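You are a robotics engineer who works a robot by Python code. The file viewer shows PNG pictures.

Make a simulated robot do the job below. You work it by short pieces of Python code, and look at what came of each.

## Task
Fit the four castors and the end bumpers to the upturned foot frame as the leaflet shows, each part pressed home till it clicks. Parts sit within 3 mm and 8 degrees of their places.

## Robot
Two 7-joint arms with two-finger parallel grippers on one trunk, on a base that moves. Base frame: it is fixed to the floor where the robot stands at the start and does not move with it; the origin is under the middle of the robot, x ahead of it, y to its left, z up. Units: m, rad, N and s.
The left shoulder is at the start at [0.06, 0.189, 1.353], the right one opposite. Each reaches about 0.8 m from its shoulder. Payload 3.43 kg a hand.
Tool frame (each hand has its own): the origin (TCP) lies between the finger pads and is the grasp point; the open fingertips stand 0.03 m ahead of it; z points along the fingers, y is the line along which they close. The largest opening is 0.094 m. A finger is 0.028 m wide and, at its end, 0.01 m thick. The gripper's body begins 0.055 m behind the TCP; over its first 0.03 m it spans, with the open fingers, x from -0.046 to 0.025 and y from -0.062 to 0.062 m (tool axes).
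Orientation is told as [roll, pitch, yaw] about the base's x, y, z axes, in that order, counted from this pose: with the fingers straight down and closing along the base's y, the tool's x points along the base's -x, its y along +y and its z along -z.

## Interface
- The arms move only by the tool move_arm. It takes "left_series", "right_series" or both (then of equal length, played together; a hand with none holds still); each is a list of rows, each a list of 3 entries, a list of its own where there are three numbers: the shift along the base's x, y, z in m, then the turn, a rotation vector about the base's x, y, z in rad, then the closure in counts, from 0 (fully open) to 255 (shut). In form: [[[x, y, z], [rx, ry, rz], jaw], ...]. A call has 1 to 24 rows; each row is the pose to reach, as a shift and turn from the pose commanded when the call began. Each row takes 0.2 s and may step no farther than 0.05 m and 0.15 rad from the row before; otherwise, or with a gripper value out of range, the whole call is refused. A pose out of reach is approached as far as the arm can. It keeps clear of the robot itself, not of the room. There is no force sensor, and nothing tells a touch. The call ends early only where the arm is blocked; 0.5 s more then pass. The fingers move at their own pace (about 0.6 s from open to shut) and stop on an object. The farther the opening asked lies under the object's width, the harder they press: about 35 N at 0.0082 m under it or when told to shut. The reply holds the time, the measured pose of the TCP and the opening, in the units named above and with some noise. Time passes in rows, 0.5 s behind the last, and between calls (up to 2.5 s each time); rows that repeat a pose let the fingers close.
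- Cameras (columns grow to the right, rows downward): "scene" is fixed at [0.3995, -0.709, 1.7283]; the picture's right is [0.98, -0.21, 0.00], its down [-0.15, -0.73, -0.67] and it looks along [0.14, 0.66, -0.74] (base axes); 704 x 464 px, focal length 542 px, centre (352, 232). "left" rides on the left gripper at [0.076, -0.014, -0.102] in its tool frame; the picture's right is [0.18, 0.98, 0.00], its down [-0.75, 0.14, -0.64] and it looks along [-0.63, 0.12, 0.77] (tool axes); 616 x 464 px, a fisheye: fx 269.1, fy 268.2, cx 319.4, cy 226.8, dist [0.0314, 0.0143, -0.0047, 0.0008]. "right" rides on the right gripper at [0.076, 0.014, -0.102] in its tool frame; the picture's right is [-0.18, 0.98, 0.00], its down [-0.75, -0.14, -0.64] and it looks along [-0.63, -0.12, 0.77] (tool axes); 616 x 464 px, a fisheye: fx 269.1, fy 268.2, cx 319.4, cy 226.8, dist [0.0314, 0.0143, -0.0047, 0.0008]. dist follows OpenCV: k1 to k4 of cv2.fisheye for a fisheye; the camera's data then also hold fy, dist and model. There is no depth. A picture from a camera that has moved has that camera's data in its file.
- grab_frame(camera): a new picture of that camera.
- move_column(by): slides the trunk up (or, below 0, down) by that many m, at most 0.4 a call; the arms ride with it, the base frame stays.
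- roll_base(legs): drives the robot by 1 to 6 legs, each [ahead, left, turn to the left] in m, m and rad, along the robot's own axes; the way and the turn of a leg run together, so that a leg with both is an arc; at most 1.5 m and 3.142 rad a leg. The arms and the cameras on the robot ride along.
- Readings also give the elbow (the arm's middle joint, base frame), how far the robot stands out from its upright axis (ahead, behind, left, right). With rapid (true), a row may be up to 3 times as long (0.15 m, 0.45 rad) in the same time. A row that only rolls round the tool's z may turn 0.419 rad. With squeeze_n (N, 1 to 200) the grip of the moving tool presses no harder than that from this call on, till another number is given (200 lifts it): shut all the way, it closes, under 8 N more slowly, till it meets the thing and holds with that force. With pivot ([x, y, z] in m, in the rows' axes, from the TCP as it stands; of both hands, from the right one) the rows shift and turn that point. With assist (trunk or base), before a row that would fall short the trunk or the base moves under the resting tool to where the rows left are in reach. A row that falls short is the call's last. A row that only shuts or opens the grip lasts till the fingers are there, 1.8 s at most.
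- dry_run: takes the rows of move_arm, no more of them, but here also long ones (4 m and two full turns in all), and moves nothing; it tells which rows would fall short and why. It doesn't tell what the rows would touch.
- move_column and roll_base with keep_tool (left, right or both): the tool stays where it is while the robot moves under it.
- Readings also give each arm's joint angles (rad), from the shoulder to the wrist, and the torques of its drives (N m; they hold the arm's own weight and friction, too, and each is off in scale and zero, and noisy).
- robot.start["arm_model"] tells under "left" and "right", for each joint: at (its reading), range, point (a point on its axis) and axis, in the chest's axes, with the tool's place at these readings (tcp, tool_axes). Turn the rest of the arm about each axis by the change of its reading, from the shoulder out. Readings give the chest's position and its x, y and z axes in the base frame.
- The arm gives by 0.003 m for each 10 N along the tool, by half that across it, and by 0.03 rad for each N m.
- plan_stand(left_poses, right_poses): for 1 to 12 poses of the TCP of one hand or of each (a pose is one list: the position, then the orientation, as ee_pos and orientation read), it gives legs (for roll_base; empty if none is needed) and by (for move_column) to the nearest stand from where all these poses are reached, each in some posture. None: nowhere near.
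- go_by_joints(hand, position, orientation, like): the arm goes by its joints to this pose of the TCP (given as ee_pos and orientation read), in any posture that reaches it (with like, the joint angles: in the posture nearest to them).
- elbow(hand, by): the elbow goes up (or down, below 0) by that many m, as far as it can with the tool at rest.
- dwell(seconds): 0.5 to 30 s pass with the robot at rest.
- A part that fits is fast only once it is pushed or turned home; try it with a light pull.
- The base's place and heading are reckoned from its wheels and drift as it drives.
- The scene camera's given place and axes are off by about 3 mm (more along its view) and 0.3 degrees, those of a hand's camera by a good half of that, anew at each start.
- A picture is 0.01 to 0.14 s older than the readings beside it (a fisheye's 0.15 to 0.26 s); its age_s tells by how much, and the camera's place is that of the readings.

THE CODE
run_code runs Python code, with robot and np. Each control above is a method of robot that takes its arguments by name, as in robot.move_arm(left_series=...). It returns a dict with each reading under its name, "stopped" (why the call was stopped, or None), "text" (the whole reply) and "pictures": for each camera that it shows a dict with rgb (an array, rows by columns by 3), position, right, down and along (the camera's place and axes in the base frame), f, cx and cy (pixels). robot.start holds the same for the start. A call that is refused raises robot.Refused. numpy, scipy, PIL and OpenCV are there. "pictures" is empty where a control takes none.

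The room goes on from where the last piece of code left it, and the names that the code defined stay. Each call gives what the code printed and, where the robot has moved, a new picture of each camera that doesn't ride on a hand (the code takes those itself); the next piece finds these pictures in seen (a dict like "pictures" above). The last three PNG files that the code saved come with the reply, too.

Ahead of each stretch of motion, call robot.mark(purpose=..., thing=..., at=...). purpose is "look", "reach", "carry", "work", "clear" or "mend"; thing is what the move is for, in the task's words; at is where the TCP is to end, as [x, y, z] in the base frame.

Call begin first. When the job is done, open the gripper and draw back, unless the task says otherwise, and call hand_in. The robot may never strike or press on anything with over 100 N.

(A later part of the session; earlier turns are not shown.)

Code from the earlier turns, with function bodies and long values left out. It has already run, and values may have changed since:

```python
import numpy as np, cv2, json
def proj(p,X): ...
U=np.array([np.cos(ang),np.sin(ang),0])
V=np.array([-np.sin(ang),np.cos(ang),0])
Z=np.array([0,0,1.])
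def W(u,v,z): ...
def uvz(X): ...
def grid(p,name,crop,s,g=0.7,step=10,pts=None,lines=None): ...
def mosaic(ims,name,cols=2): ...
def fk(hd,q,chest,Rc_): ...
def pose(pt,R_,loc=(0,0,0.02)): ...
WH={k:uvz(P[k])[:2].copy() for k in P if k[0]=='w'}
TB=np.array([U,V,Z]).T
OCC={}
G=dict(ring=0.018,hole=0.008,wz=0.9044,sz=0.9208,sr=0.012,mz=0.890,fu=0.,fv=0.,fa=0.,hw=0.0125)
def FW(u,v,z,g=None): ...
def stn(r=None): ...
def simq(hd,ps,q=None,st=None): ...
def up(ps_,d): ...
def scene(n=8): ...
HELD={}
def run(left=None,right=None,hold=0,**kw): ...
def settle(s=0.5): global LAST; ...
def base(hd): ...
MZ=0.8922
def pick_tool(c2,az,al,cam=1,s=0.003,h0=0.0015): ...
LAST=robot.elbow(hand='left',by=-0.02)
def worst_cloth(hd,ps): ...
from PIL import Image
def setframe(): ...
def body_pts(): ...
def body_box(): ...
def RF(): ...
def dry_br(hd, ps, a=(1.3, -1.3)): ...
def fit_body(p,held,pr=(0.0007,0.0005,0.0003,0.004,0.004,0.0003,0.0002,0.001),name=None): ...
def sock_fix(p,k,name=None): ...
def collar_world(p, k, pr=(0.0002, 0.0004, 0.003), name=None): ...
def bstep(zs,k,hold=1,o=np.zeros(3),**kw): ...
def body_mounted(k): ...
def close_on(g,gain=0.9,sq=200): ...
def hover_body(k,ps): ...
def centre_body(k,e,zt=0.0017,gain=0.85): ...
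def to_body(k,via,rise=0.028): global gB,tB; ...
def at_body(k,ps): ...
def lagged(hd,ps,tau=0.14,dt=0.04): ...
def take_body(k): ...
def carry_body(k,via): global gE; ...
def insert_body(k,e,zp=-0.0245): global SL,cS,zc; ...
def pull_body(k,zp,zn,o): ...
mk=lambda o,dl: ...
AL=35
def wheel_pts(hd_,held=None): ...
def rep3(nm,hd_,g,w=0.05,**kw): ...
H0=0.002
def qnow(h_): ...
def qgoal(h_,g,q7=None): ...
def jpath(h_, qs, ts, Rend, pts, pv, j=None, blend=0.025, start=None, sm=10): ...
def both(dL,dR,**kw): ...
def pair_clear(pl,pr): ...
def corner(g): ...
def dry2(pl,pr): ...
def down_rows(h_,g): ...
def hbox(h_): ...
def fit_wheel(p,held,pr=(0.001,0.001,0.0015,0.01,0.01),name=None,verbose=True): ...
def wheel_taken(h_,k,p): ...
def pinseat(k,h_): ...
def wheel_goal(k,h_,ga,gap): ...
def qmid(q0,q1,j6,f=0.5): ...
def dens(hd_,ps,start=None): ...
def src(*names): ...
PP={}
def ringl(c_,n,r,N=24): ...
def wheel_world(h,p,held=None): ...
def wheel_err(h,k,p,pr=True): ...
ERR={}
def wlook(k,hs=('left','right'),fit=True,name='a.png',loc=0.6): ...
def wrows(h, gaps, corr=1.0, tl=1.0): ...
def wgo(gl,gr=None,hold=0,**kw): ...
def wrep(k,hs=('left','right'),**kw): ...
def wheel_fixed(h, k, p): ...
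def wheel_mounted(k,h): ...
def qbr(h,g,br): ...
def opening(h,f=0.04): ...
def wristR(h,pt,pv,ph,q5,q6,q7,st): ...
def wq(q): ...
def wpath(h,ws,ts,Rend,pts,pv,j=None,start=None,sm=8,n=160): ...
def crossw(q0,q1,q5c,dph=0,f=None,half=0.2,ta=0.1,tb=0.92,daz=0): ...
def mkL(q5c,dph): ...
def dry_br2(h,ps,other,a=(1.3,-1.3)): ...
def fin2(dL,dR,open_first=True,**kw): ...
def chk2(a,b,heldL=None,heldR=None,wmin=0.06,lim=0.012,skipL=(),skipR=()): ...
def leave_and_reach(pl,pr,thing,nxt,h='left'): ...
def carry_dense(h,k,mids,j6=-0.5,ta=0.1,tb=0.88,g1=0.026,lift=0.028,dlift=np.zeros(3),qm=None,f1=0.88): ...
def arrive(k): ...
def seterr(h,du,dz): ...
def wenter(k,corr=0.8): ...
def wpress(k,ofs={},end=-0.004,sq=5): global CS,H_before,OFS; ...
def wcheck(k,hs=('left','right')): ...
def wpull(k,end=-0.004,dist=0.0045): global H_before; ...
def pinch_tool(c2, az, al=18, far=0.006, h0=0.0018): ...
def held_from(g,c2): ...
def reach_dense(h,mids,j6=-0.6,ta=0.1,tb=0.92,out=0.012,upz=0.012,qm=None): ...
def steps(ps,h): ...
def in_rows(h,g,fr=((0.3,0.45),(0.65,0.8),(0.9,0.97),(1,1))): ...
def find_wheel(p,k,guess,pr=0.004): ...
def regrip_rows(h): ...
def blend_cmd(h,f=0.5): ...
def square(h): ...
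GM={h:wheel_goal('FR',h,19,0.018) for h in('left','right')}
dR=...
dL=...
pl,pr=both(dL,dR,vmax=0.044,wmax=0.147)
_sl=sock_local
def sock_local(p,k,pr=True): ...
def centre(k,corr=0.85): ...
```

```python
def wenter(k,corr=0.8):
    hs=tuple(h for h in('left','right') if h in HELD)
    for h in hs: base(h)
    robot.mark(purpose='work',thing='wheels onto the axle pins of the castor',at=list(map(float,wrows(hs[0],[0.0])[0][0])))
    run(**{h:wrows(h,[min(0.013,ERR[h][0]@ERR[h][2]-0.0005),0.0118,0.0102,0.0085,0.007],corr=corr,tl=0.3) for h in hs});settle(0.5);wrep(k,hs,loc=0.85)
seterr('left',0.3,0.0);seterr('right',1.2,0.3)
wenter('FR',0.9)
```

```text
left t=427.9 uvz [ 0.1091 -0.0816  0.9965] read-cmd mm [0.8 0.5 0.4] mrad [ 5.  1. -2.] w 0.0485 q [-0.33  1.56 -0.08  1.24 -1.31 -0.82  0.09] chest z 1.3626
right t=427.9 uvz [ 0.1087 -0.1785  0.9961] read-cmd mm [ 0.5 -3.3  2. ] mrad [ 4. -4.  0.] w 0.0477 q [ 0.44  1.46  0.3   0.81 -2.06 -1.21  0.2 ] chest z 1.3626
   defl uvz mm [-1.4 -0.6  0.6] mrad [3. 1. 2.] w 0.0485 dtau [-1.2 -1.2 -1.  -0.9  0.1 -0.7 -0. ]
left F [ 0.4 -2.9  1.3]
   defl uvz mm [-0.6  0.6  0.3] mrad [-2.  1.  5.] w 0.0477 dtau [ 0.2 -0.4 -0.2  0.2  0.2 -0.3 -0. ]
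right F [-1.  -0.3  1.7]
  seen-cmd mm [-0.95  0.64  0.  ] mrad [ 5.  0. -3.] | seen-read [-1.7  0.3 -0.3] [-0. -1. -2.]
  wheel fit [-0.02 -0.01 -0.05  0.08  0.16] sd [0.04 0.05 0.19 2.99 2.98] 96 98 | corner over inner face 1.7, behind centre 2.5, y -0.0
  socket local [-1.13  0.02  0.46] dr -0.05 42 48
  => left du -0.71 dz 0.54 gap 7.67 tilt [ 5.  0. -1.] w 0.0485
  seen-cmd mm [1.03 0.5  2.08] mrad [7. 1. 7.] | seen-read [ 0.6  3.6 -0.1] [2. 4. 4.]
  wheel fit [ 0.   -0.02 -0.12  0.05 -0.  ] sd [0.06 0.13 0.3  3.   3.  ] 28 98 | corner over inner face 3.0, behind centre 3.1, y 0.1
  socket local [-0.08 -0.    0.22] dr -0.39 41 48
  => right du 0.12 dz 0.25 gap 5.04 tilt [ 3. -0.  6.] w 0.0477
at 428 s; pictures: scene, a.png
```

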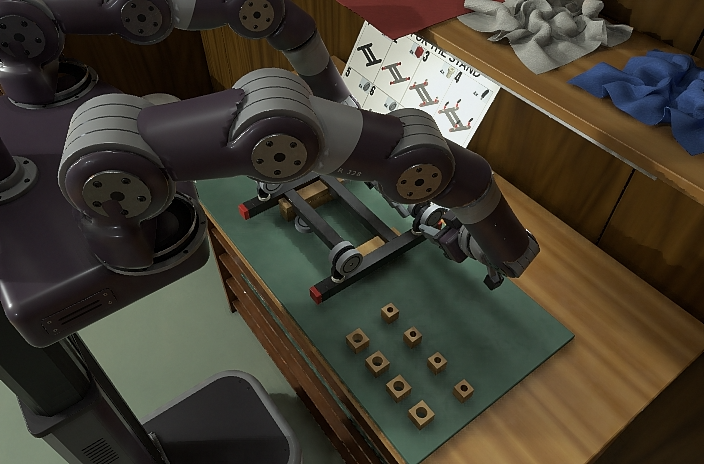

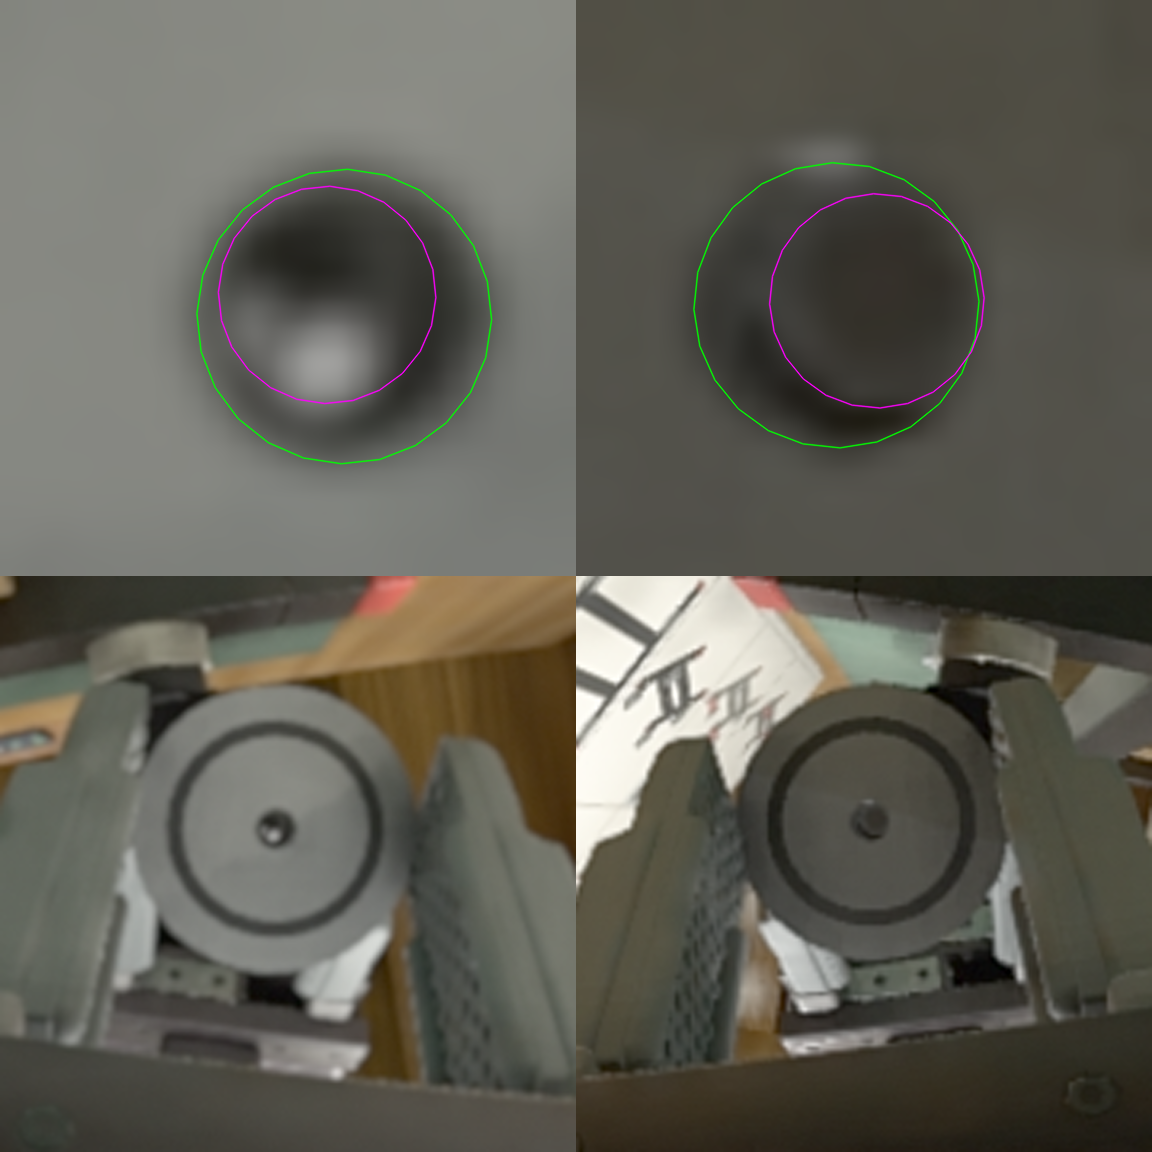

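```python
e,w,n=ERR['right'];ERR['right']=(e+n*0.001,w,n)
wpress('FR',{'left':U*0.0003-Z*0.0005})
```

```text
left t=430.2 uvz [ 0.1091 -0.0926  0.9949] read-cmd mm [ 0.4  1.2 -0.7] mrad [1. 3. 1.] w 0.0497 q [-0.36  1.58 -0.08  1.21 -1.3  -0.81  0.1 ] chest z 1.3627
right t=430.2 uvz [ 0.1095 -0.1703  0.9958] read-cmd mm [ 1.3 -5.1  1.7] mrad [ 4. -2.  3.] w 0.0484 q [ 0.43  1.45  0.31  0.82 -2.05 -1.2   0.19] chest z 1.3627
   defl uvz mm [-0.3  0.8 -1.1] mrad [-5.  2. -0.] w 0.0494 dtau [-2.8  0.6  0.3  0.1 -0.2 -0.3 -0.1]
left F [-0.5 -5.4 -2.1]
  seen-cmd mm [-1.2   0.64 -0.82] mrad [ 4.  3. -1.] | seen-read [-1.6 -0.5  0. ] [ 3. -1.  0.]
  wheel fit [-0.19 -1.14 -2.07 -0.48  0.12] sd [0.04 0.05 0.2  2.99 2.98] 90 100 | corner over inner face -0.3, behind centre 2.4, y 0.4
  => left wheel from seat du -1.02 dz -0.56 gap -1.77 | slipped in hand -1.97 mm
   defl uvz mm [ 0.8 -1.9 -0.3] mrad [-1.  0. -0.] w 0.0484 dtau [-3.1  0.9  0.4  0.4  0.7 -0.4  0. ]
right F [ 2.8  6.6 -1.6]
  seen-cmd mm [ 0.98 -2.7   1.65] mrad [4. 1. 7.] | seen-read [-0.2  2.3 -0.1] [0. 3. 4.]
  wheel fit [-0.43 -0.14 -0.29  0.06 -0.05] sd [0.06 0.12 0.3  3.   3.  ] 32 98 | corner over inner face 1.2, behind centre 3.2, y 0.1
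  => right wheel from seat du 0.27 dz -0.36 gap 0.00 | slipped in hand -1.85 mm
at 431 s; pictures: scene, a.png
```

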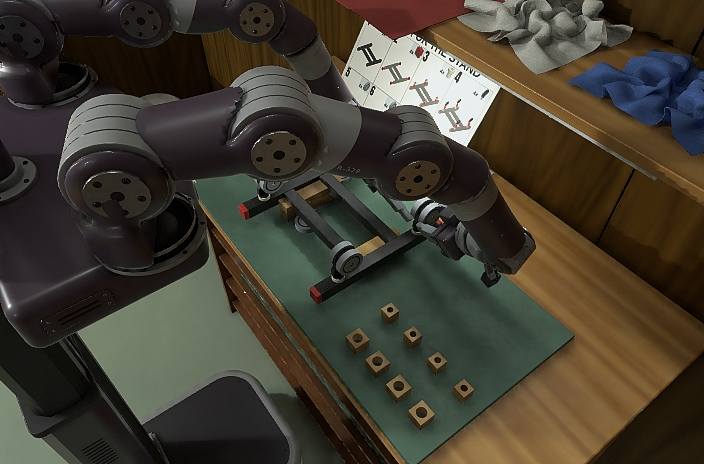

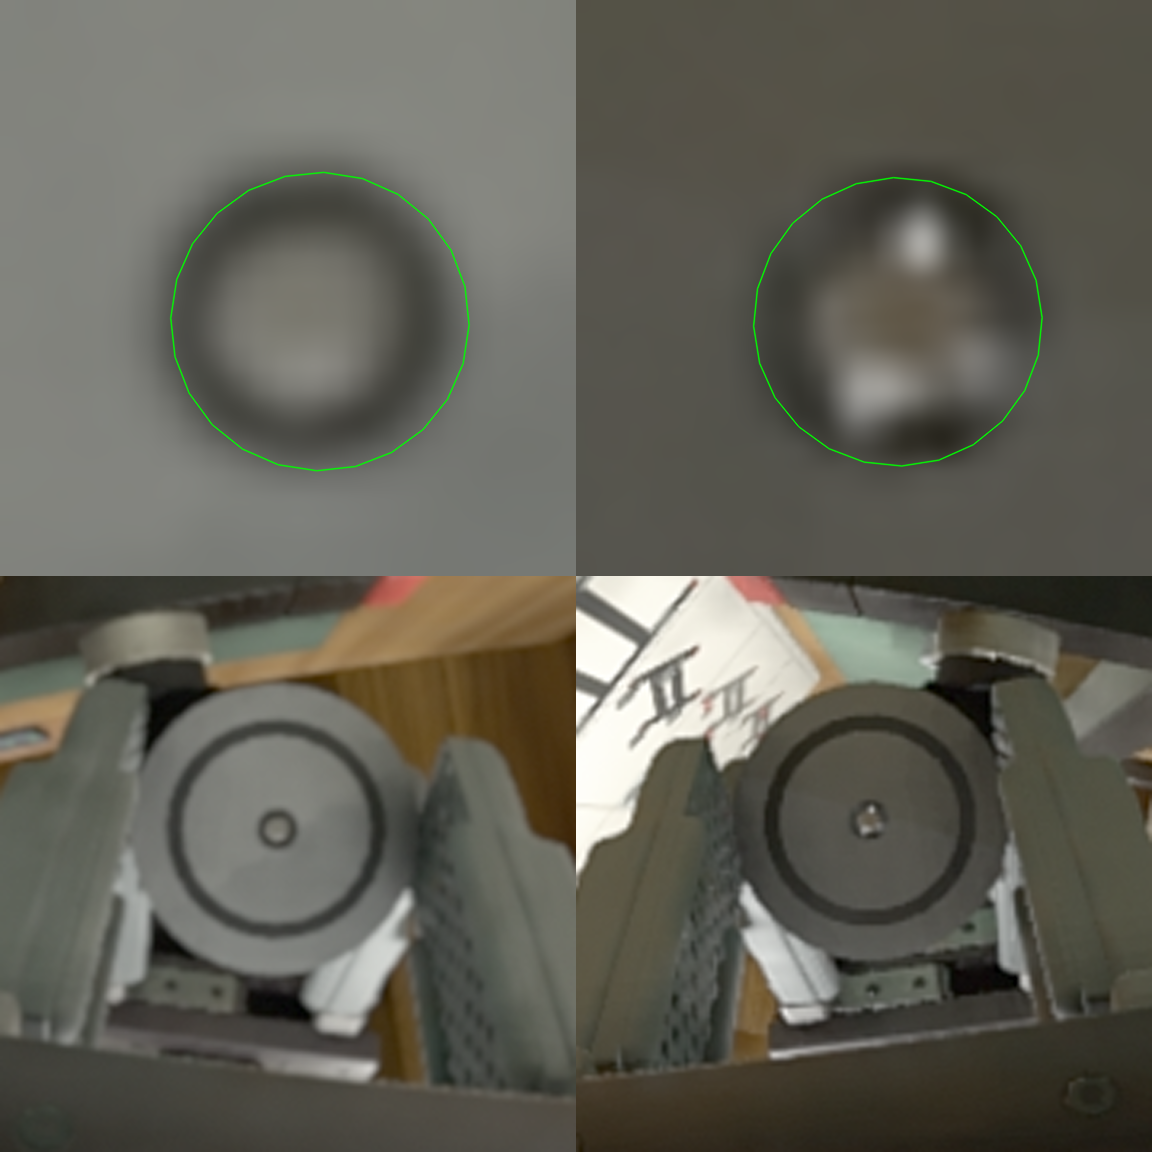

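```python
wpull('FR')
```

```text
left t=432.5 uvz [ 0.1105 -0.0913  0.9957] read-cmd mm [ 1.7 -2.9  0.1] mrad [1. 5. 1.] w 0.0493 q [-0.35  1.57 -0.08  1.22 -1.31 -0.82  0.1 ] chest z 1.3626
right t=432.5 uvz [ 0.11   -0.1729  0.9945] read-cmd mm [ 1.8 -1.3  0.4] mrad [ 7. -2. -3.] w 0.0482 q [ 0.43  1.45  0.31  0.82 -2.05 -1.2   0.19] chest z 1.3626
   defl uvz mm [ 1.  -3.  -0.3] mrad [-3.  3.  2.] w 0.0493 dtau [ 3.   1.5  1.3  0.9 -0.1  1.1  0. ]
left F [ 0.8  5.7 -1.9]
  seen-cmd mm [-1.42 -2.36 -0.13] mrad [ 3.  5. -2.] | seen-read [-3.1  0.4 -0.1] [ 0.  1. -3.]
  wheel fit [-0.08 -1.16 -1.5  -0.48 -0.16] sd [0.04 0.05 0.2  2.99 2.98] 98 100 | corner over inner face 1.3, behind centre 3.1, y 0.3
  => left wheel from seat du -1.07 dz -0.46 gap -1.20 | slipped in hand 1.55 mm
   defl uvz mm [ 1.3  1.8 -1.6] mrad [ 2.  0. -6.] w 0.0482 dtau [ 1.5 -0.2 -0.4 -0.4 -0.3  0.4  0. ]
right F [-0.4 -3.2 -0.3]
  seen-cmd mm [1.13 0.89 1.19] mrad [6. 3. 3.] | seen-read [-0.6  2.1  0.7] [-1.  6.  6.]
  wheel fit [-0.38 -0.2  -0.49 -0.04  0.19] sd [0.06 0.11 0.32 3.   2.99] 33 100 | corner over inner face 4.3, behind centre 2.7, y 0.1
  => right wheel from seat du 0.31 dz -0.30 gap -0.20 | slipped in hand 3.07 mm
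at 433 s; pictures: scene, a.png
```

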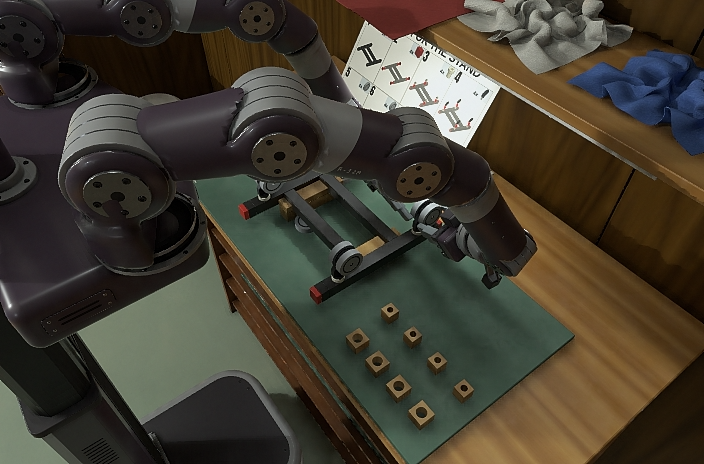

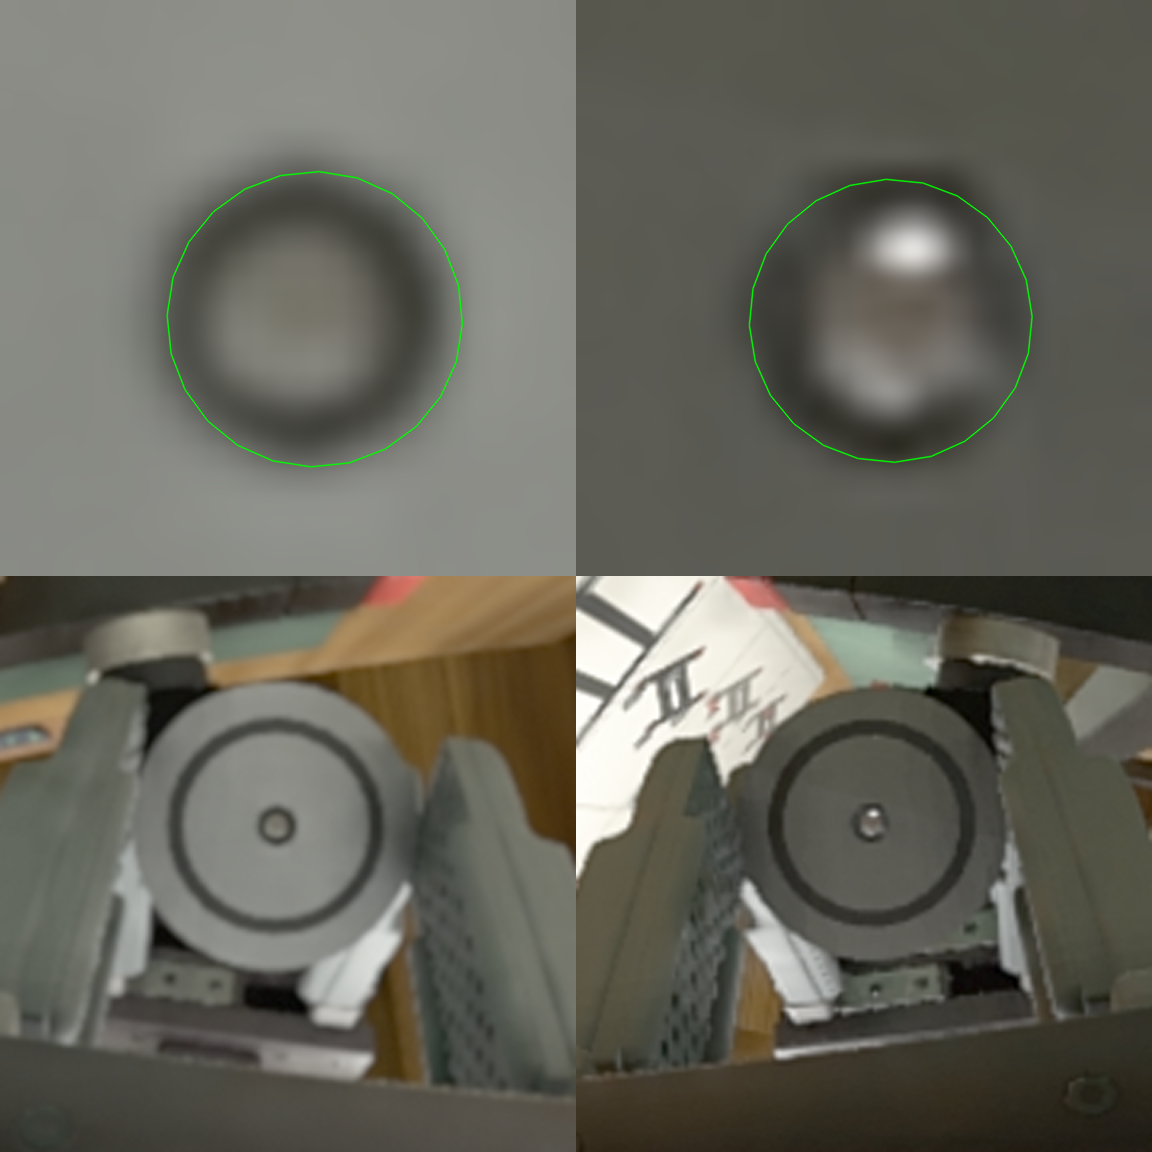

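```python
for h in('left','right'): wheel_mounted('FR',h);blend_cmd(h,0.3)
setframe();st=stn();print(WH,G['fu'],G['fv'],G['fa']);print(OCC)
fo=uvz(FW(0.1,0.142,0.92))[1];print('outer face v',fo)
def pinch_at(c2,az,al,face,x,h0=0.0012):
    # far fingertip corner x under the bar whose face is `face` short of the wheel's centre
    return pinch_tool(c2,az,al,x-face,h0)
for al in(14,16,18,20,22):
    g=pinch_at(WH['w6'],-90,al,fo-WH['w6'][1],0.004);print(np.round(uvz(g[0]+g[1]@np.array([0.014,0,0.03])),4),worst_cloth('left',[(*up(g,d),0) for d in(Z*0,Z*0.012+V*0.01,Z*0.03+V*0.025)]),end=' ');rep3('w6 al%d'%al,'left',g,w=0.06)
for az in(-90,-75): rep3('w6 regrip','left',pick_tool((0.1,0.168),az,AL,1,h0=H0),w=0.062,skip=('w6',))
def straddle(c2,al,h0=0.002,s=0.0):
    # closing along u, camera to -v; al>0: fingers point to +v
    R_=pick_tool(c2,-90,-al,1)[1];lo=np.array([0.014*np.sign(al),0,0.03]);return pose(W(c2[0],c2[1]+s-0.012*np.sign(al),MZ+h0),R_,lo)
for al in(5,10,15,20):
    for c2 in(WH['w5'],(-0.0545,0.03)): rep3('straddle al%d %s'%(al,np.round(c2,3)),'right',straddle(c2,al),w=0.062 if c2 is WH['w5'] else 0.049,skip=('w5',))
for az in(0,-8): 
    rep3('pinch az%d'%az,'right',pinch_at((-0.0545,0.03),az,16,0.0035,0.004),w=0.06,skip=('w5',))
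for az in(0,-15,-25):
    for c2 in((-0.084,0.03),(-0.095,0.025)): rep3('regrip az%d %s'%(az,c2),'right',pick_tool(c2,az,AL,1,h0=H0),w=0.062,skip=('w5',))
```

```text
{'w5': array([-0.0435,  0.0565]), 'w6': array([0.0999, 0.1332])} -0.0010458022750244893 0.0005508939436809478 0.002925990392684463
{'t1': ([-0.14, 0.11800000000000001, 0.921], [0.14, 0.14200000000000002, 0.945]), 'x1': ([0.033, -0.118, 0.9205], [0.056999999999999995, 0.118, 0.945]), 'c1': ([-0.072, 0.085, 0.89], [0.072, 0.115, 0.935]), 't-1': ([-0.14, -0.14200000000000002, 0.921], [0.14, -0.11800000000000001, 0.945]), 'x-1': ([-0.056999999999999995, -0.118, 0.9205], [-0.033, 0.118, 0.945]), 'c-1': ([-0.072, -0.115, 0.89], [0.072, -0.085, 0.935]), 'bNL': ([-0.15, 0.118, 0.921], [-0.14, 0.142, 0.945]), 'bNR': ([-0.15, -0.142, 0.921], [-0.14, -0.118, 0.945]), 'bFR': ([0.14, -0.142, 0.921], [0.15, -0.118, 0.945]), 'bFL': ([0.14, 0.118, 0.921], [0.15, 0.142, 0.945])}
outer face v 0.14284288470506837
[0.0999 0.1388 0.9002] [11, 0, -1] w6 al14 l ph 135..152 mg 0.23 q [-0.1  1.3  0.5  0.9 -2.7 -0.6 -1.9] {'cloth': 19} worst 11 {'fing-t1': (2.4, 0), 'fing-bFL': (2.4, 0), 'fing-mat': (1.2, 0), 'fing-w6': (6.5, 0), 'body-mFLa': (1.7, 0)}
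[0.0999 0.1388 0.9011] [4, 1, -7] w6 al16 l ph 135..155 mg 0.31 q [-0.   1.3  0.5  0.8 -2.6 -0.6 -2. ] {'cloth': 19} worst 4 {'fing-t1': (3.2, 0), 'fing-bFL': (3.2, 0), 'fing-mat': (1.2, 0), 'fing-w6': (6.5, 0), 'body-mFLa': (4.3, 0)}
[0.0999 0.1388 0.9021] [5, 1, 0] w6 al18 l ph 135..155 mg 0.34 q [-0.   1.3  0.5  0.8 -2.6 -0.6 -2.1] {'cloth': 20} worst 5 {'fing-t1': (3.3, 0), 'fing-bFL': (3.3, 0), 'fing-mat': (1.2, 0), 'fing-w6': (6.5, 0), 'body-mFLa': (7.2, 0)}
[0.0999 0.1388 0.903 ] [6, 2, 1] w6 al20 l ph 135..155 mg 0.39 q [-0.   1.3  0.5  0.8 -2.5 -0.6 -2.1] {'cloth': 21} worst 6 {'fing-t1': (3.3, 0), 'fing-bFL': (3.3, 0), 'fing-mat': (1.2, 0), 'fing-w6': (6.5, 0)}
[0.0999 0.1388 0.9039] [7, 3, 2] w6 al22 l ph 135..155 mg 0.44 q [ 0.   1.3  0.5  0.8 -2.5 -0.6 -2.2] {'cloth': 22} worst 7 {'fing-t1': (3.5, 0), 'fing-bFL': (3.5, 0), 'fing-mat': (1.2, 0), 'fing-w6': (6.5, 0)}
w6 regrip l ph 135..152 mg 0.59 q [ 0.1  1.5  0.3  0.8 -2.3 -0.8 -2.4] {'cloth': 32} worst 23 {'fing-mat': (2.0, 0)}
w6 regrip l ph 140..160 mg 0.64 q [ 0.1  1.3  0.5  1.  -2.  -0.7 -2.5] {'cloth': 37} worst 29 {'fing-t1': (2.7, 0), 'fing-mat': (2.0, 0)}
straddle al5 [-0.044  0.057] r ph 165..175 mg 0.70 q [-0.5  1.   0.7  1.3 -2.6 -0.1  1.6] {} worst 84 {'fing-mat': (2.0, 0)}
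straddle al5 [-0.054  0.03 ] r ph 162..180 mg 0.92 q [-0.5  1.   0.7  1.4 -2.1 -0.1  1. ] {} worst 81 {'fing-x-1': (4.0, 0), 'fing-mat': (2.0, 0)}
straddle al10 [-0.044  0.057] r ph 150..177 mg 0.98 q [-0.5  1.   0.7  1.3 -1.9 -0.2  0.8] {} worst 78 {'fing-mat': (2.0, 0)}
straddle al10 [-0.054  0.03 ] r ph 155..182 mg 1.04 q [-0.4  1.   0.6  1.4 -1.4 -0.2  0.2] {} worst 71 {'fing-x-1': (4.0, 0), 'fing-mat': (2.0, 0)}
straddle al15 [-0.044  0.057] r ph 152..180 mg 1.05 q [-0.4  1.1  0.6  1.4 -1.5 -0.2  0.3] {} worst 70 {'fing-mat': (2.0, 0)}
straddle al15 [-0.054  0.03 ] r ph 157..182 mg 1.00 q [-0.3  1.1  0.6  1.5 -1.2 -0.3 -0. ] {} worst 71 {'fing-x-1': (4.0, 0), 'fing-mat': (2.0, 0), 'cam-mNRa': (9.8, 0), 'cam-wNRl': (4.2, 0)}
straddle al20 [-0.044  0.057] r ph 155..180 mg 1.00 q [-0.4  1.1  0.5  1.5 -1.3 -0.3  0.1] {} worst 69 {'fing-mat': (2.0, 0)}
straddle al20 [-0.054  0.03 ] r ph 160..185 mg 1.00 q [-0.3  1.   0.7  1.5 -1.3 -0.3 -0. ] {} worst 60 {'fing-x-1': (4.0, 0), 'fing-mat': (2.0, 0), 'cam-mNRp': (7.0, 0), 'cam-mNRa': (-1.1, 0), 'cam-wNRl': (-5.4, 0)}
pinch az0 r ph 167..192 mg 0.25 q [-0.6  1.   0.6  1.6  0.4 -0.4 -2.9] {} worst 112 {'fing-c1': (7.0, 0), 'fing-x-1': (3.3, 0), 'fing-mat': (1.2, 0)}
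pinch az-8 r ph 165..190 mg 0.32 q [-0.7  1.   0.7  1.5  0.6 -0.3 -3. ] {} worst 108 {'fing-c1': (4.0, 0), 'fing-x-1': (-2.7, 0), 'fing-mat': (1.2, 0)}
regrip az0 (-0.084, 0.03) r ph 187..205 mg 0.25 q [-0.8  1.1  0.8  1.6  0.6 -0.8 -2.8] {} worst 72 {'fing-c1': (8.0, 0), 'fing-mat': (2.0, 0)}
regrip az0 (-0.095, 0.025) r ph 187..207 mg 0.29 q [-0.9  1.1  0.8  1.6  0.6 -0.9 -2.8] {} worst 61 {'fing-mat': (2.0, 0)}
regrip az-15 (-0.084, 0.03) r ph 175..200 mg 0.31 q [-0.9  1.1  0.8  1.5  0.9 -0.7 -2.8] {} worst 60 {'fing-c1': (7.2, 0), 'fing-x-1': (3.4, 0), 'fing-mat': (2.0, 0)}
regrip az-15 (-0.095, 0.025) r ph 175..202 mg 0.36 q [-0.9  1.1  0.7  1.6  0.9 -0.7 -2.8] {} worst 50 {'fing-mat': (2.0, 0)}
regrip az-25 (-0.084, 0.03) r ph 170..195 mg 0.26 q [-0.9  1.1  0.6  1.6  1.1 -0.7 -2.9] {} worst 58 {'fing-c1': (6.0, 0), 'fing-x-1': (0.2, 0), 'fing-mat': (2.0, 0)}
regrip az-25 (-0.095, 0.025) r ph 172..197 mg 0.32 q [-1.   1.1  0.8  1.5  1.2 -0.7 -2.9] {} worst 53 {'fing-x-1': (7.7, 0), 'fing-mat': (2.0, 0)}
at 433 s; pictures: none, as the robot has not moved
```

```python
S1=scene();print([k for k in LAST if 'elbow' in k],LAST.get('left_elbow'),LAST.get('right_elbow'))
print(np.round(fk('left',qnow('left'),*stn())[2],3))
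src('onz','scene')
Ls=[(np.array([W(0.075,v,1.298) for v in np.linspace(-0.06,0.4,20)]),(0,255,0)),(np.array([W(0.148,v,1.298) for v in np.linspace(-0.4,0.4,20)]),(0,255,255))]+[(np.array([W(0.06,v,1.298),W(0.2,v,1.298)]),(255,255,0)) for v in(0,0.1,0.2)]
grid(S1,'a.png',(280,0,520,110),7,g=0.7,lines=Ls)
Image.fromarray(np.concatenate([np.asarray(PP[h]['rgb'],np.uint8) for h in('left','right')],1)).save('b.png')
```

```text
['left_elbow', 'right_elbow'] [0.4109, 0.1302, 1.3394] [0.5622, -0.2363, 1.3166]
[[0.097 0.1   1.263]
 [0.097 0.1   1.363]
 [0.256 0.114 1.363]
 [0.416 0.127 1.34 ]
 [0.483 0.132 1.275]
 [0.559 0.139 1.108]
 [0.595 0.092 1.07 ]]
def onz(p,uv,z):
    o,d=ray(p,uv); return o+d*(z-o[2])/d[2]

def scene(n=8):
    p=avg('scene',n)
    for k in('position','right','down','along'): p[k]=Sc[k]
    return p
at 433 s; pictures: a.png, b.png
```

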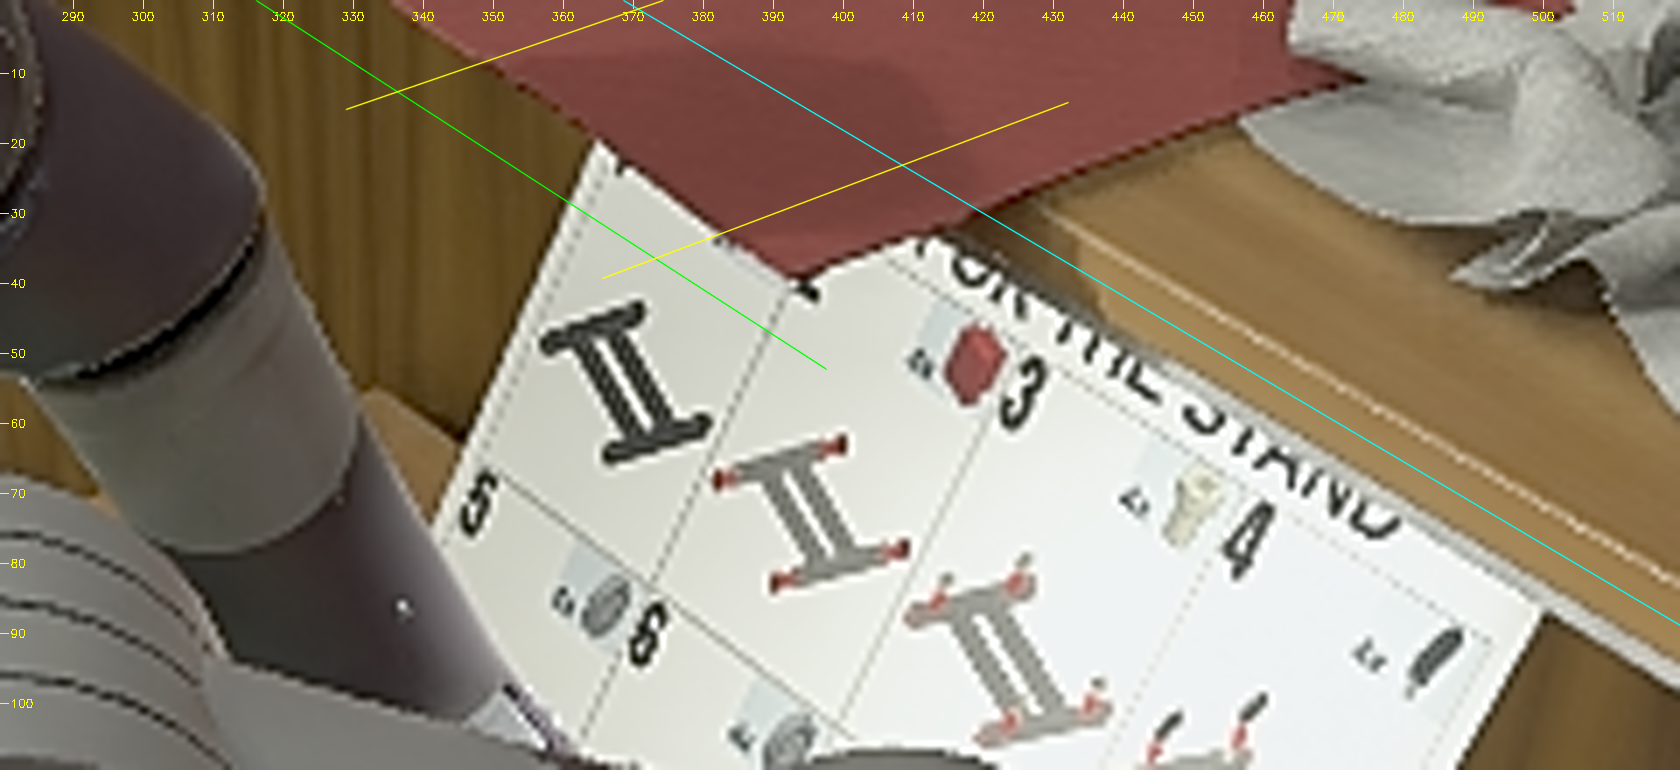

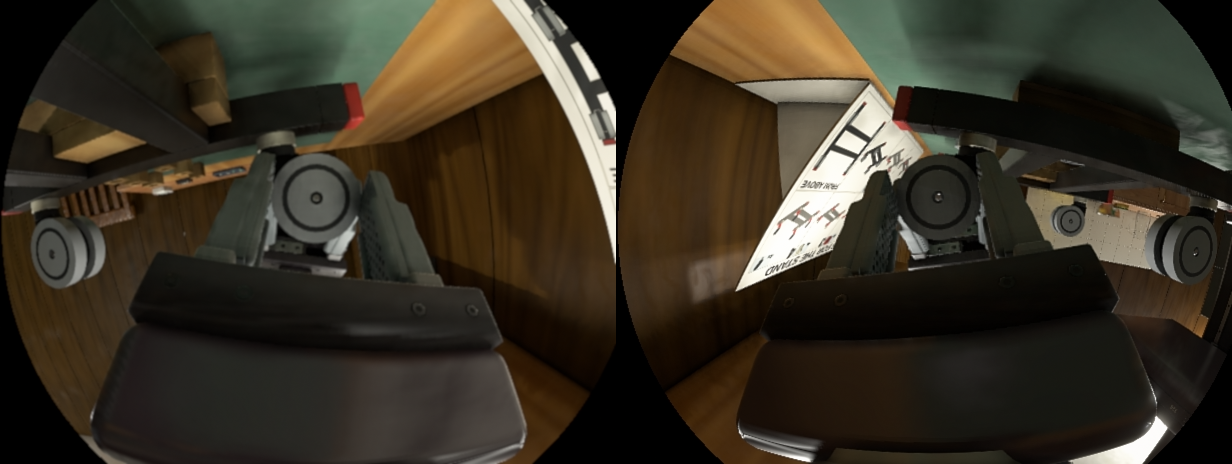

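```python
def pics():
    out=[]
    for n,v in list(globals().items()):
        if isinstance(v,dict) and 'rgb' in v and 'position' in v: out.append((n,v))
        elif isinstance(v,(list,tuple)) and 0<len(v)<50:
            out+=[(n+str(i),x) for i,x in enumerate(v) if isinstance(x,dict) and 'rgb' in x]
        elif isinstance(v,dict) and len(v)<50:
            out+=[(n+':'+str(k),x) for k,x in v.items() if isinstance(x,dict) and 'rgb' in x]
    return out+[('start'+k,v) for k,v in robot.start['pictures'].items()]
good=[]
for n,p in pics():
    try:
        X=W(0.09,0.22,1.3);d=X-np.array(p['position']);a=np.degrees(np.arccos(d@np.array(p['along'])/np.linalg.norm(d)));q=proj(p,X)
        if a<70 and 0<q[0]<616 and 0<q[1]<464: good.append((n,p));print(n,round(a),np.round(q),np.round(uvz(np.array(p['position'])),2))
    except Exception as e: pass
if good: mosaic([grid(p,None,(0,0,616,464),1.4,g=0.6,step=0,lines=[np.array([W(0.075,v,1.298) for v in np.linspace(-0.06,0.5,20)])],pts=[W(0.075,0.22,1.298)]) for n,p in good[:4]],'a.png',2)
```

```text
old8 32 [321. 378.] [-0.32  0.12  0.96]
new8 33 [321. 383.] [-0.32  0.12  0.96]
L6 33 [321. 383.] [-0.32  0.12  0.96]
L7 33 [326. 381.] [-0.32  0.12  0.96]
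L8 35 [323. 394.] [-0.31  0.12  0.93]
L9 37 [324. 401.] [-0.3   0.12  0.93]
L10 36 [323. 399.] [-0.3   0.12  0.93]
L11 44 [310. 437.] [-0.26  0.27  0.97]
L12 48 [310. 457.] [-0.24  0.26  0.94]
R4 49 [532. 329.] [-0.32 -0.11  0.95]
R5 50 [530. 341.] [-0.31 -0.12  0.93]
VB0 49 [532. 329.] [-0.32 -0.11  0.95]
VB1 50 [530. 341.] [-0.31 -0.12  0.93]
PP:right 25 [322. 343.] [ 0.1  -0.3   0.99]
at 433 s; pictures: a.png
```

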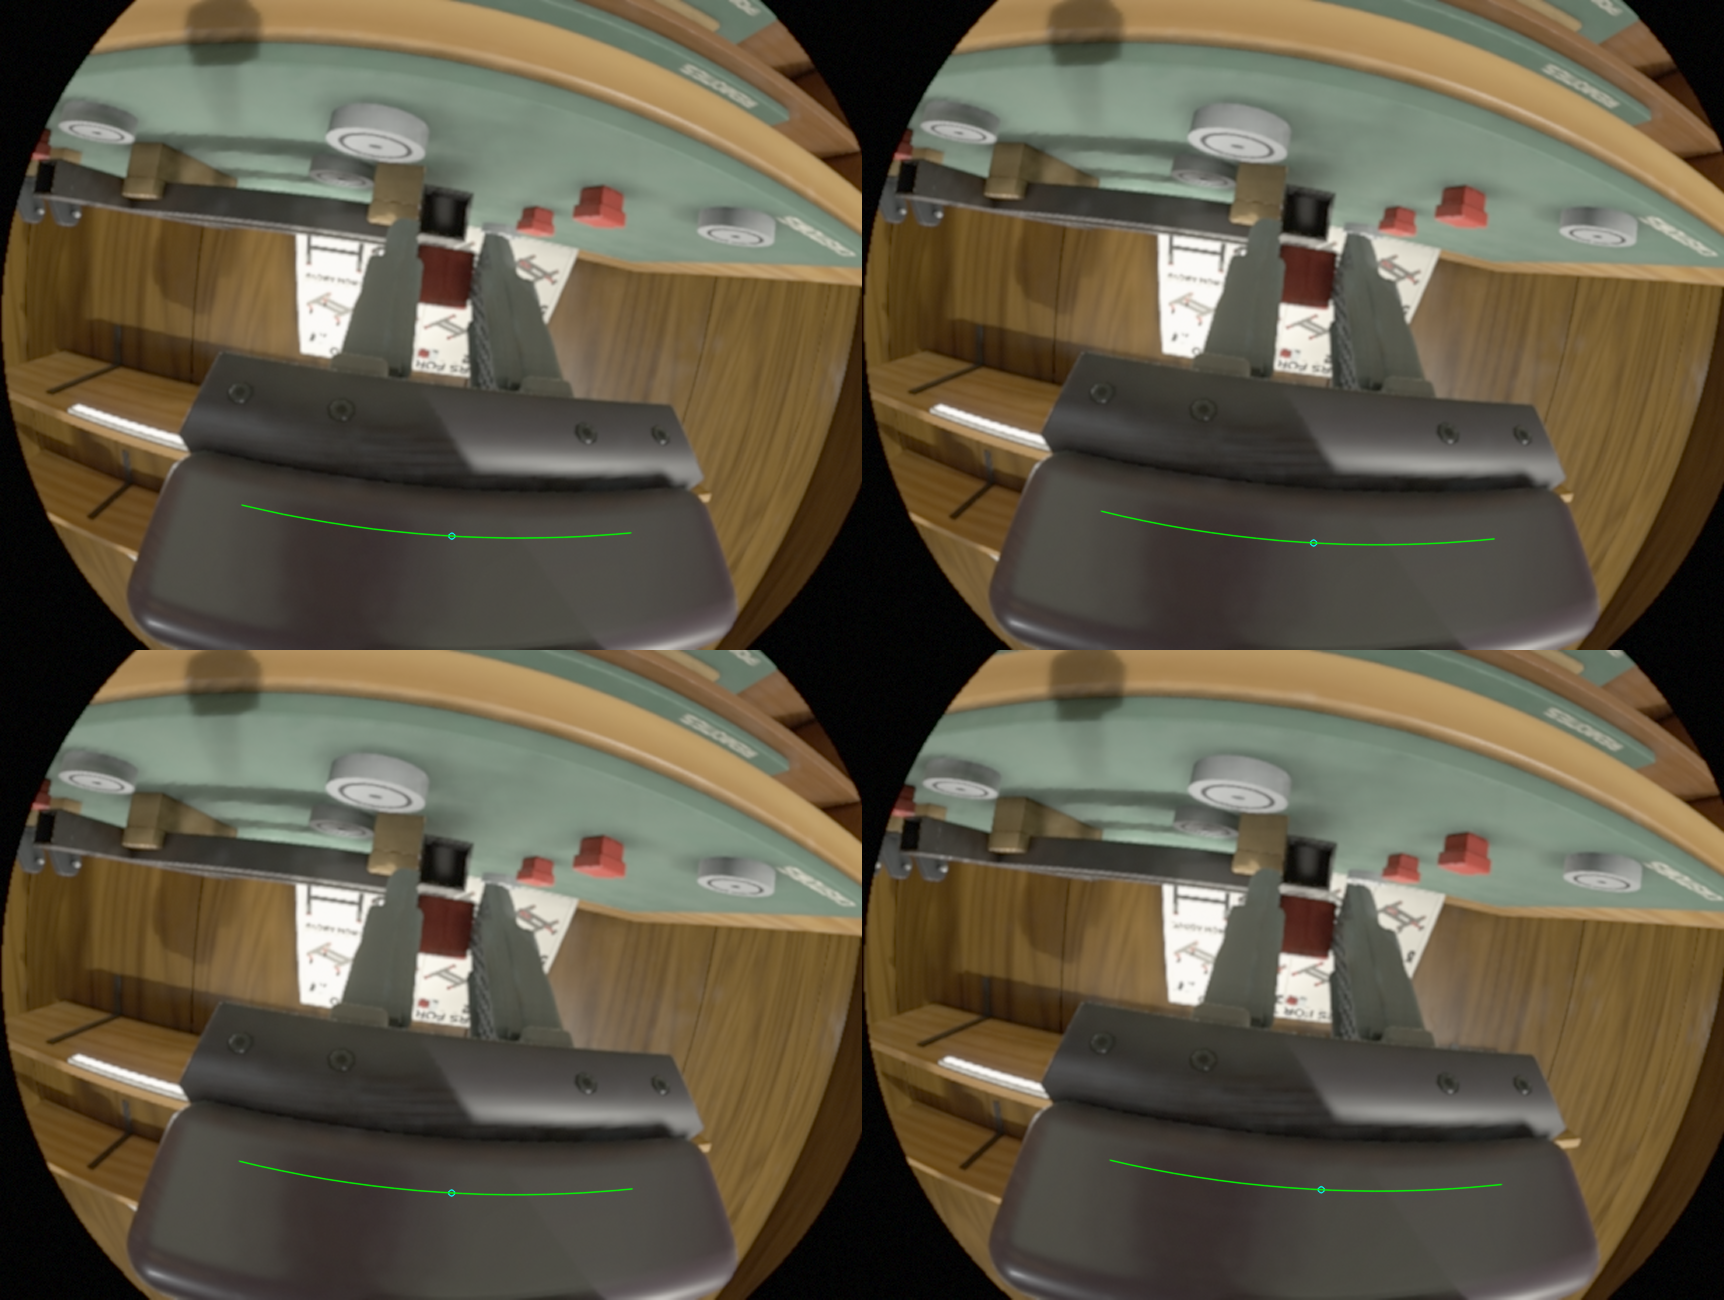

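```python
GP={'left':pinch_at(WH['w6'],-90,18,fo-WH['w6'][1],0.0045,0.001),'right':straddle(WH['w5'],12)}
HV={'left':up(GP['left'],Z*0.009+V*0.011),'right':up(GP['right'],Z*0.013-V*0.002)}
q0={h:qnow(h) for h in GP};q1={h:qgoal(h,HV[h]) for h in GP};print({h:(np.round(q0[h],2),np.round(q1[h],2)) for h in GP})
eL,eR=corner(HV['left']),corner(HV['right']);print(uvz(eL),uvz(eR))
dL=reach_dense('left',[(0.24,W(0.065,-0.085,1.025)),(0.45,W(0.025,0.06,1.02)),(0.66,W(0.04,0.19,0.98)),(0.85,eL+Z*0.022+V*0.02-U*0.022)],j6=-0.8,out=0.012,upz=0.012,ta=0.06)
dR=reach_dense('right',[(0.28,W(0.06,-0.15,1.04)),(0.5,W(0.012,-0.04,1.04)),(0.72,eR+Z*0.085+U*0.008-V*0.018),(0.86,eR+Z*0.04-V*0.006)],j6=-0.7,out=0.018,upz=0.012,tb=0.8)
pl,pr=fin2(dL,dR,vmax=0.044,wmax=0.147);chk2(pl,pr,lim=0.015);print(worst_cloth('left',pl),steps(pl,'left'),steps(pr,'right'))
for i,(p,o,o2) in enumerate(zip(pl,simq('left',pl),simq('right',pr))): print(i,np.round(uvz(corner(p)),3),np.round(p[1][:,2]@TB,2),np.round(o[0][4:],2),np.round(uvz(corner(pr[i])),3),np.round(pr[i][1][:,2]@TB,2),np.round(o2[0][4:],2))
```

```text
{'left': (array([-0.35,  1.57, -0.08,  1.22, -1.31, -0.82,  0.1 ]), array([-0.  ,  1.27,  0.49,  0.86, -2.56, -0.6 , -2.07])), 'right': (array([ 0.43,  1.45,  0.31,  0.82, -2.05, -1.2 ,  0.19]), array([-0.43,  1.06,  0.51,  1.48, -1.55, -0.19,  0.42]))}
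[0.0999 0.176  0.9022] [-0.0435  0.0699  0.913 ]
left 25 [-0.    1.32  0.34  0.99 -2.53 -0.57 -2.1 ] err 0.0000 {'shelf': 0.062, 'cloth': 0.01} {'fing-t-1': (14.6, 0), 'fing-msFR': (13.3, 0), 'fing-mFRp': (4.2, 0), 'fing-mFRc': (11.4, 0), 'fing-wFRl': (5.0, 0), 'fing-wFRr': (13.1, 0), 'fing-mat': (10.0, 24), 'fing-w6': (12.6, 24), 'fing-t1': (10.2, 24), 'fing-bFL': (10.2, 24)} 
   lag {'fing-t-1': (14.8, 0), 'fing-msFR': (13.1, 1), 'fing-mFRp': (3.4, 0), 'fing-mFRc': (11.1, 0), 'fing-wFRl': (4.0, 0), 'fing-wFRr': (12.8, 0), 'fing-t1': (10.4, 66), 'fing-bFL': (10.5, 66), 'fing-mat': (10.2, 66), 'fing-w6': (12.6, 66)}
right 25 [-0.43  1.03  0.57  1.44 -1.62 -0.19  0.5 ] err 0.0000 {} {'fing-msFR': (13.8, 0), 'fing-mFRp': (3.9, 0), 'fing-mFRc': (11.9, 0), 'fing-wFRl': (15.0, 0), 'fing-wFRr': (5.2, 2), 'fing-w5': (8.7, 24)} 
   lag {'fing-msFR': (13.7, 0), 'fing-mFRp': (3.5, 0), 'fing-mFRc': (11.7, 0), 'fing-wFRl': (14.6, 0), 'fing-wFRr': (5.4, 6), 'fing-w5': (8.8, 66)}
arm-arm 0.015 at 0, hand-hand 0.015
every row is in reach
[35, 31, 25, 19, 20, 19, 20, 20, 20, 20, 18, 14, 10, 10, 7, 10, 10, 7, 3, 6, 3, 2, 1, 6, 2] (np.float64(0.033808023244587634), np.float64(0.1439209240267372)) (np.float64(0.023123358765984224), np.float64(0.07722086821995108))
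0 [ 0.109 -0.123  0.99 ] [ 0.19 -0.82 -0.55] [-1.31 -0.81  0.11] [ 0.111 -0.138  0.99 ] [ 0.18  0.82 -0.54] [-2.05 -1.2   0.2 ]
1 [ 0.111 -0.117  0.995] [ 0.18 -0.82 -0.55] [-1.33 -0.82  0.1 ] [ 0.112 -0.142  0.991] [ 0.18  0.82 -0.54] [-2.06 -1.21  0.21]
2 [ 0.11  -0.112  1.001] [ 0.17 -0.81 -0.56] [-1.38 -0.82  0.05] [ 0.113 -0.149  0.995] [ 0.18  0.82 -0.54] [-2.08 -1.22  0.22]
3 [ 0.105 -0.108  1.008] [ 0.15 -0.8  -0.58] [-1.43 -0.81 -0.05] [ 0.11  -0.157  1.005] [ 0.18  0.82 -0.55] [-2.09 -1.22  0.22]
4 [ 0.091 -0.1    1.017] [ 0.12 -0.8  -0.59] [-1.45 -0.81 -0.2 ] [ 0.099 -0.159  1.017] [ 0.17  0.8  -0.57] [-2.11 -1.17  0.21]
5 [ 0.074 -0.091  1.024] [ 0.1  -0.78 -0.61] [-1.47 -0.8  -0.36] [ 0.083 -0.157  1.031] [ 0.16  0.78 -0.61] [-2.11 -1.11  0.19]
6 [ 0.06  -0.08   1.025] [ 0.08 -0.77 -0.63] [-1.49 -0.8  -0.51] [ 0.063 -0.151  1.04 ] [ 0.15  0.75 -0.64] [-2.11 -1.04  0.18]
7 [ 0.047 -0.058  1.025] [ 0.06 -0.76 -0.65] [-1.53 -0.8  -0.67] [ 0.047 -0.136  1.04 ] [ 0.14  0.72 -0.68] [-2.08 -0.95  0.17]
8 [ 0.037 -0.027  1.024] [ 0.04 -0.74 -0.67] [-1.6  -0.8  -0.82] [ 0.038 -0.116  1.04 ] [ 0.12  0.69 -0.71] [-2.04 -0.88  0.16]
9 [0.03  0.009 1.023] [ 0.02 -0.73 -0.69] [-1.69 -0.81 -0.96] [ 0.031 -0.094  1.04 ] [ 0.11  0.66 -0.74] [-1.99 -0.82  0.16]
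10 [0.026 0.042 1.021] [ 0.   -0.71 -0.71] [-1.79 -0.81 -1.07] [ 0.024 -0.072  1.04 ] [ 0.1   0.64 -0.76] [-1.93 -0.76  0.17]
11 [0.025 0.071 1.019] [-0.02 -0.69 -0.73] [-1.89 -0.81 -1.18] [ 0.017 -0.051  1.04 ] [ 0.09  0.6  -0.79] [-1.88 -0.7   0.19]
12 [0.027 0.102 1.014] [-0.03 -0.66 -0.75] [-1.99 -0.8  -1.27] [ 0.007 -0.031  1.039] [ 0.08  0.56 -0.82] [-1.83 -0.63  0.21]
13 [0.03  0.134 1.006] [-0.03 -0.63 -0.78] [-2.08 -0.79 -1.38] [-0.002 -0.011  1.035] [ 0.06  0.52 -0.85] [-1.77 -0.56  0.23]
14 [0.034 0.162 0.997] [-0.04 -0.6  -0.8 ] [-2.16 -0.78 -1.48] [-0.012  0.009  1.028] [ 0.05  0.48 -0.88] [-1.71 -0.5   0.25]
15 [0.038 0.183 0.986] [-0.04 -0.56 -0.83] [-2.23 -0.76 -1.58] [-0.022  0.027  1.019] [ 0.04  0.43 -0.9 ] [-1.66 -0.44  0.28]
16 [0.041 0.192 0.976] [-0.04 -0.53 -0.85] [-2.27 -0.73 -1.68] [-0.031  0.044  1.007] [ 0.02  0.37 -0.93] [-1.63 -0.36  0.34]
17 [0.048 0.197 0.964] [-0.03 -0.49 -0.87] [-2.3  -0.7  -1.78] [-0.037  0.054  0.994] [ 0.01  0.3  -0.95] [-1.66 -0.29  0.45]
18 [0.057 0.199 0.951] [-0.03 -0.46 -0.89] [-2.34 -0.68 -1.86] [-0.041  0.059  0.977] [ 0.    0.23 -0.97] [-1.72 -0.22  0.55]
19 [0.067 0.199 0.937] [-0.02 -0.42 -0.91] [-2.39 -0.65 -1.94] [-0.043  0.063  0.959] [ 0.    0.21 -0.98] [-1.71 -0.19  0.56]
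20 [0.076 0.197 0.926] [-0.02 -0.38 -0.92] [-2.43 -0.62 -2.01] [-0.044  0.066  0.944] [-0.    0.21 -0.98] [-1.67 -0.19  0.54]
21 [0.082 0.194 0.919] [-0.01 -0.35 -0.94] [-2.46 -0.59 -2.08] [-0.044  0.067  0.932] [-0.    0.21 -0.98] [-1.65 -0.19  0.52]
22 [0.088 0.19  0.913] [-0.   -0.32 -0.95] [-2.5  -0.57 -2.13] [-0.044  0.069  0.922] [-0.    0.21 -0.98] [-1.64 -0.19  0.51]
23 [0.096 0.182 0.906] [-0.   -0.31 -0.95] [-2.53 -0.57 -2.12] [-0.044  0.07   0.916] [ 0.    0.21 -0.98] [-1.63 -0.19  0.5 ]
24 [0.1   0.176 0.902] [-0.   -0.31 -0.95] [-2.53 -0.57 -2.1 ] [-0.044  0.07   0.913] [-0.    0.21 -0.98] [-1.62 -0.19  0.5 ]
at 433 s; pictures: scene
```

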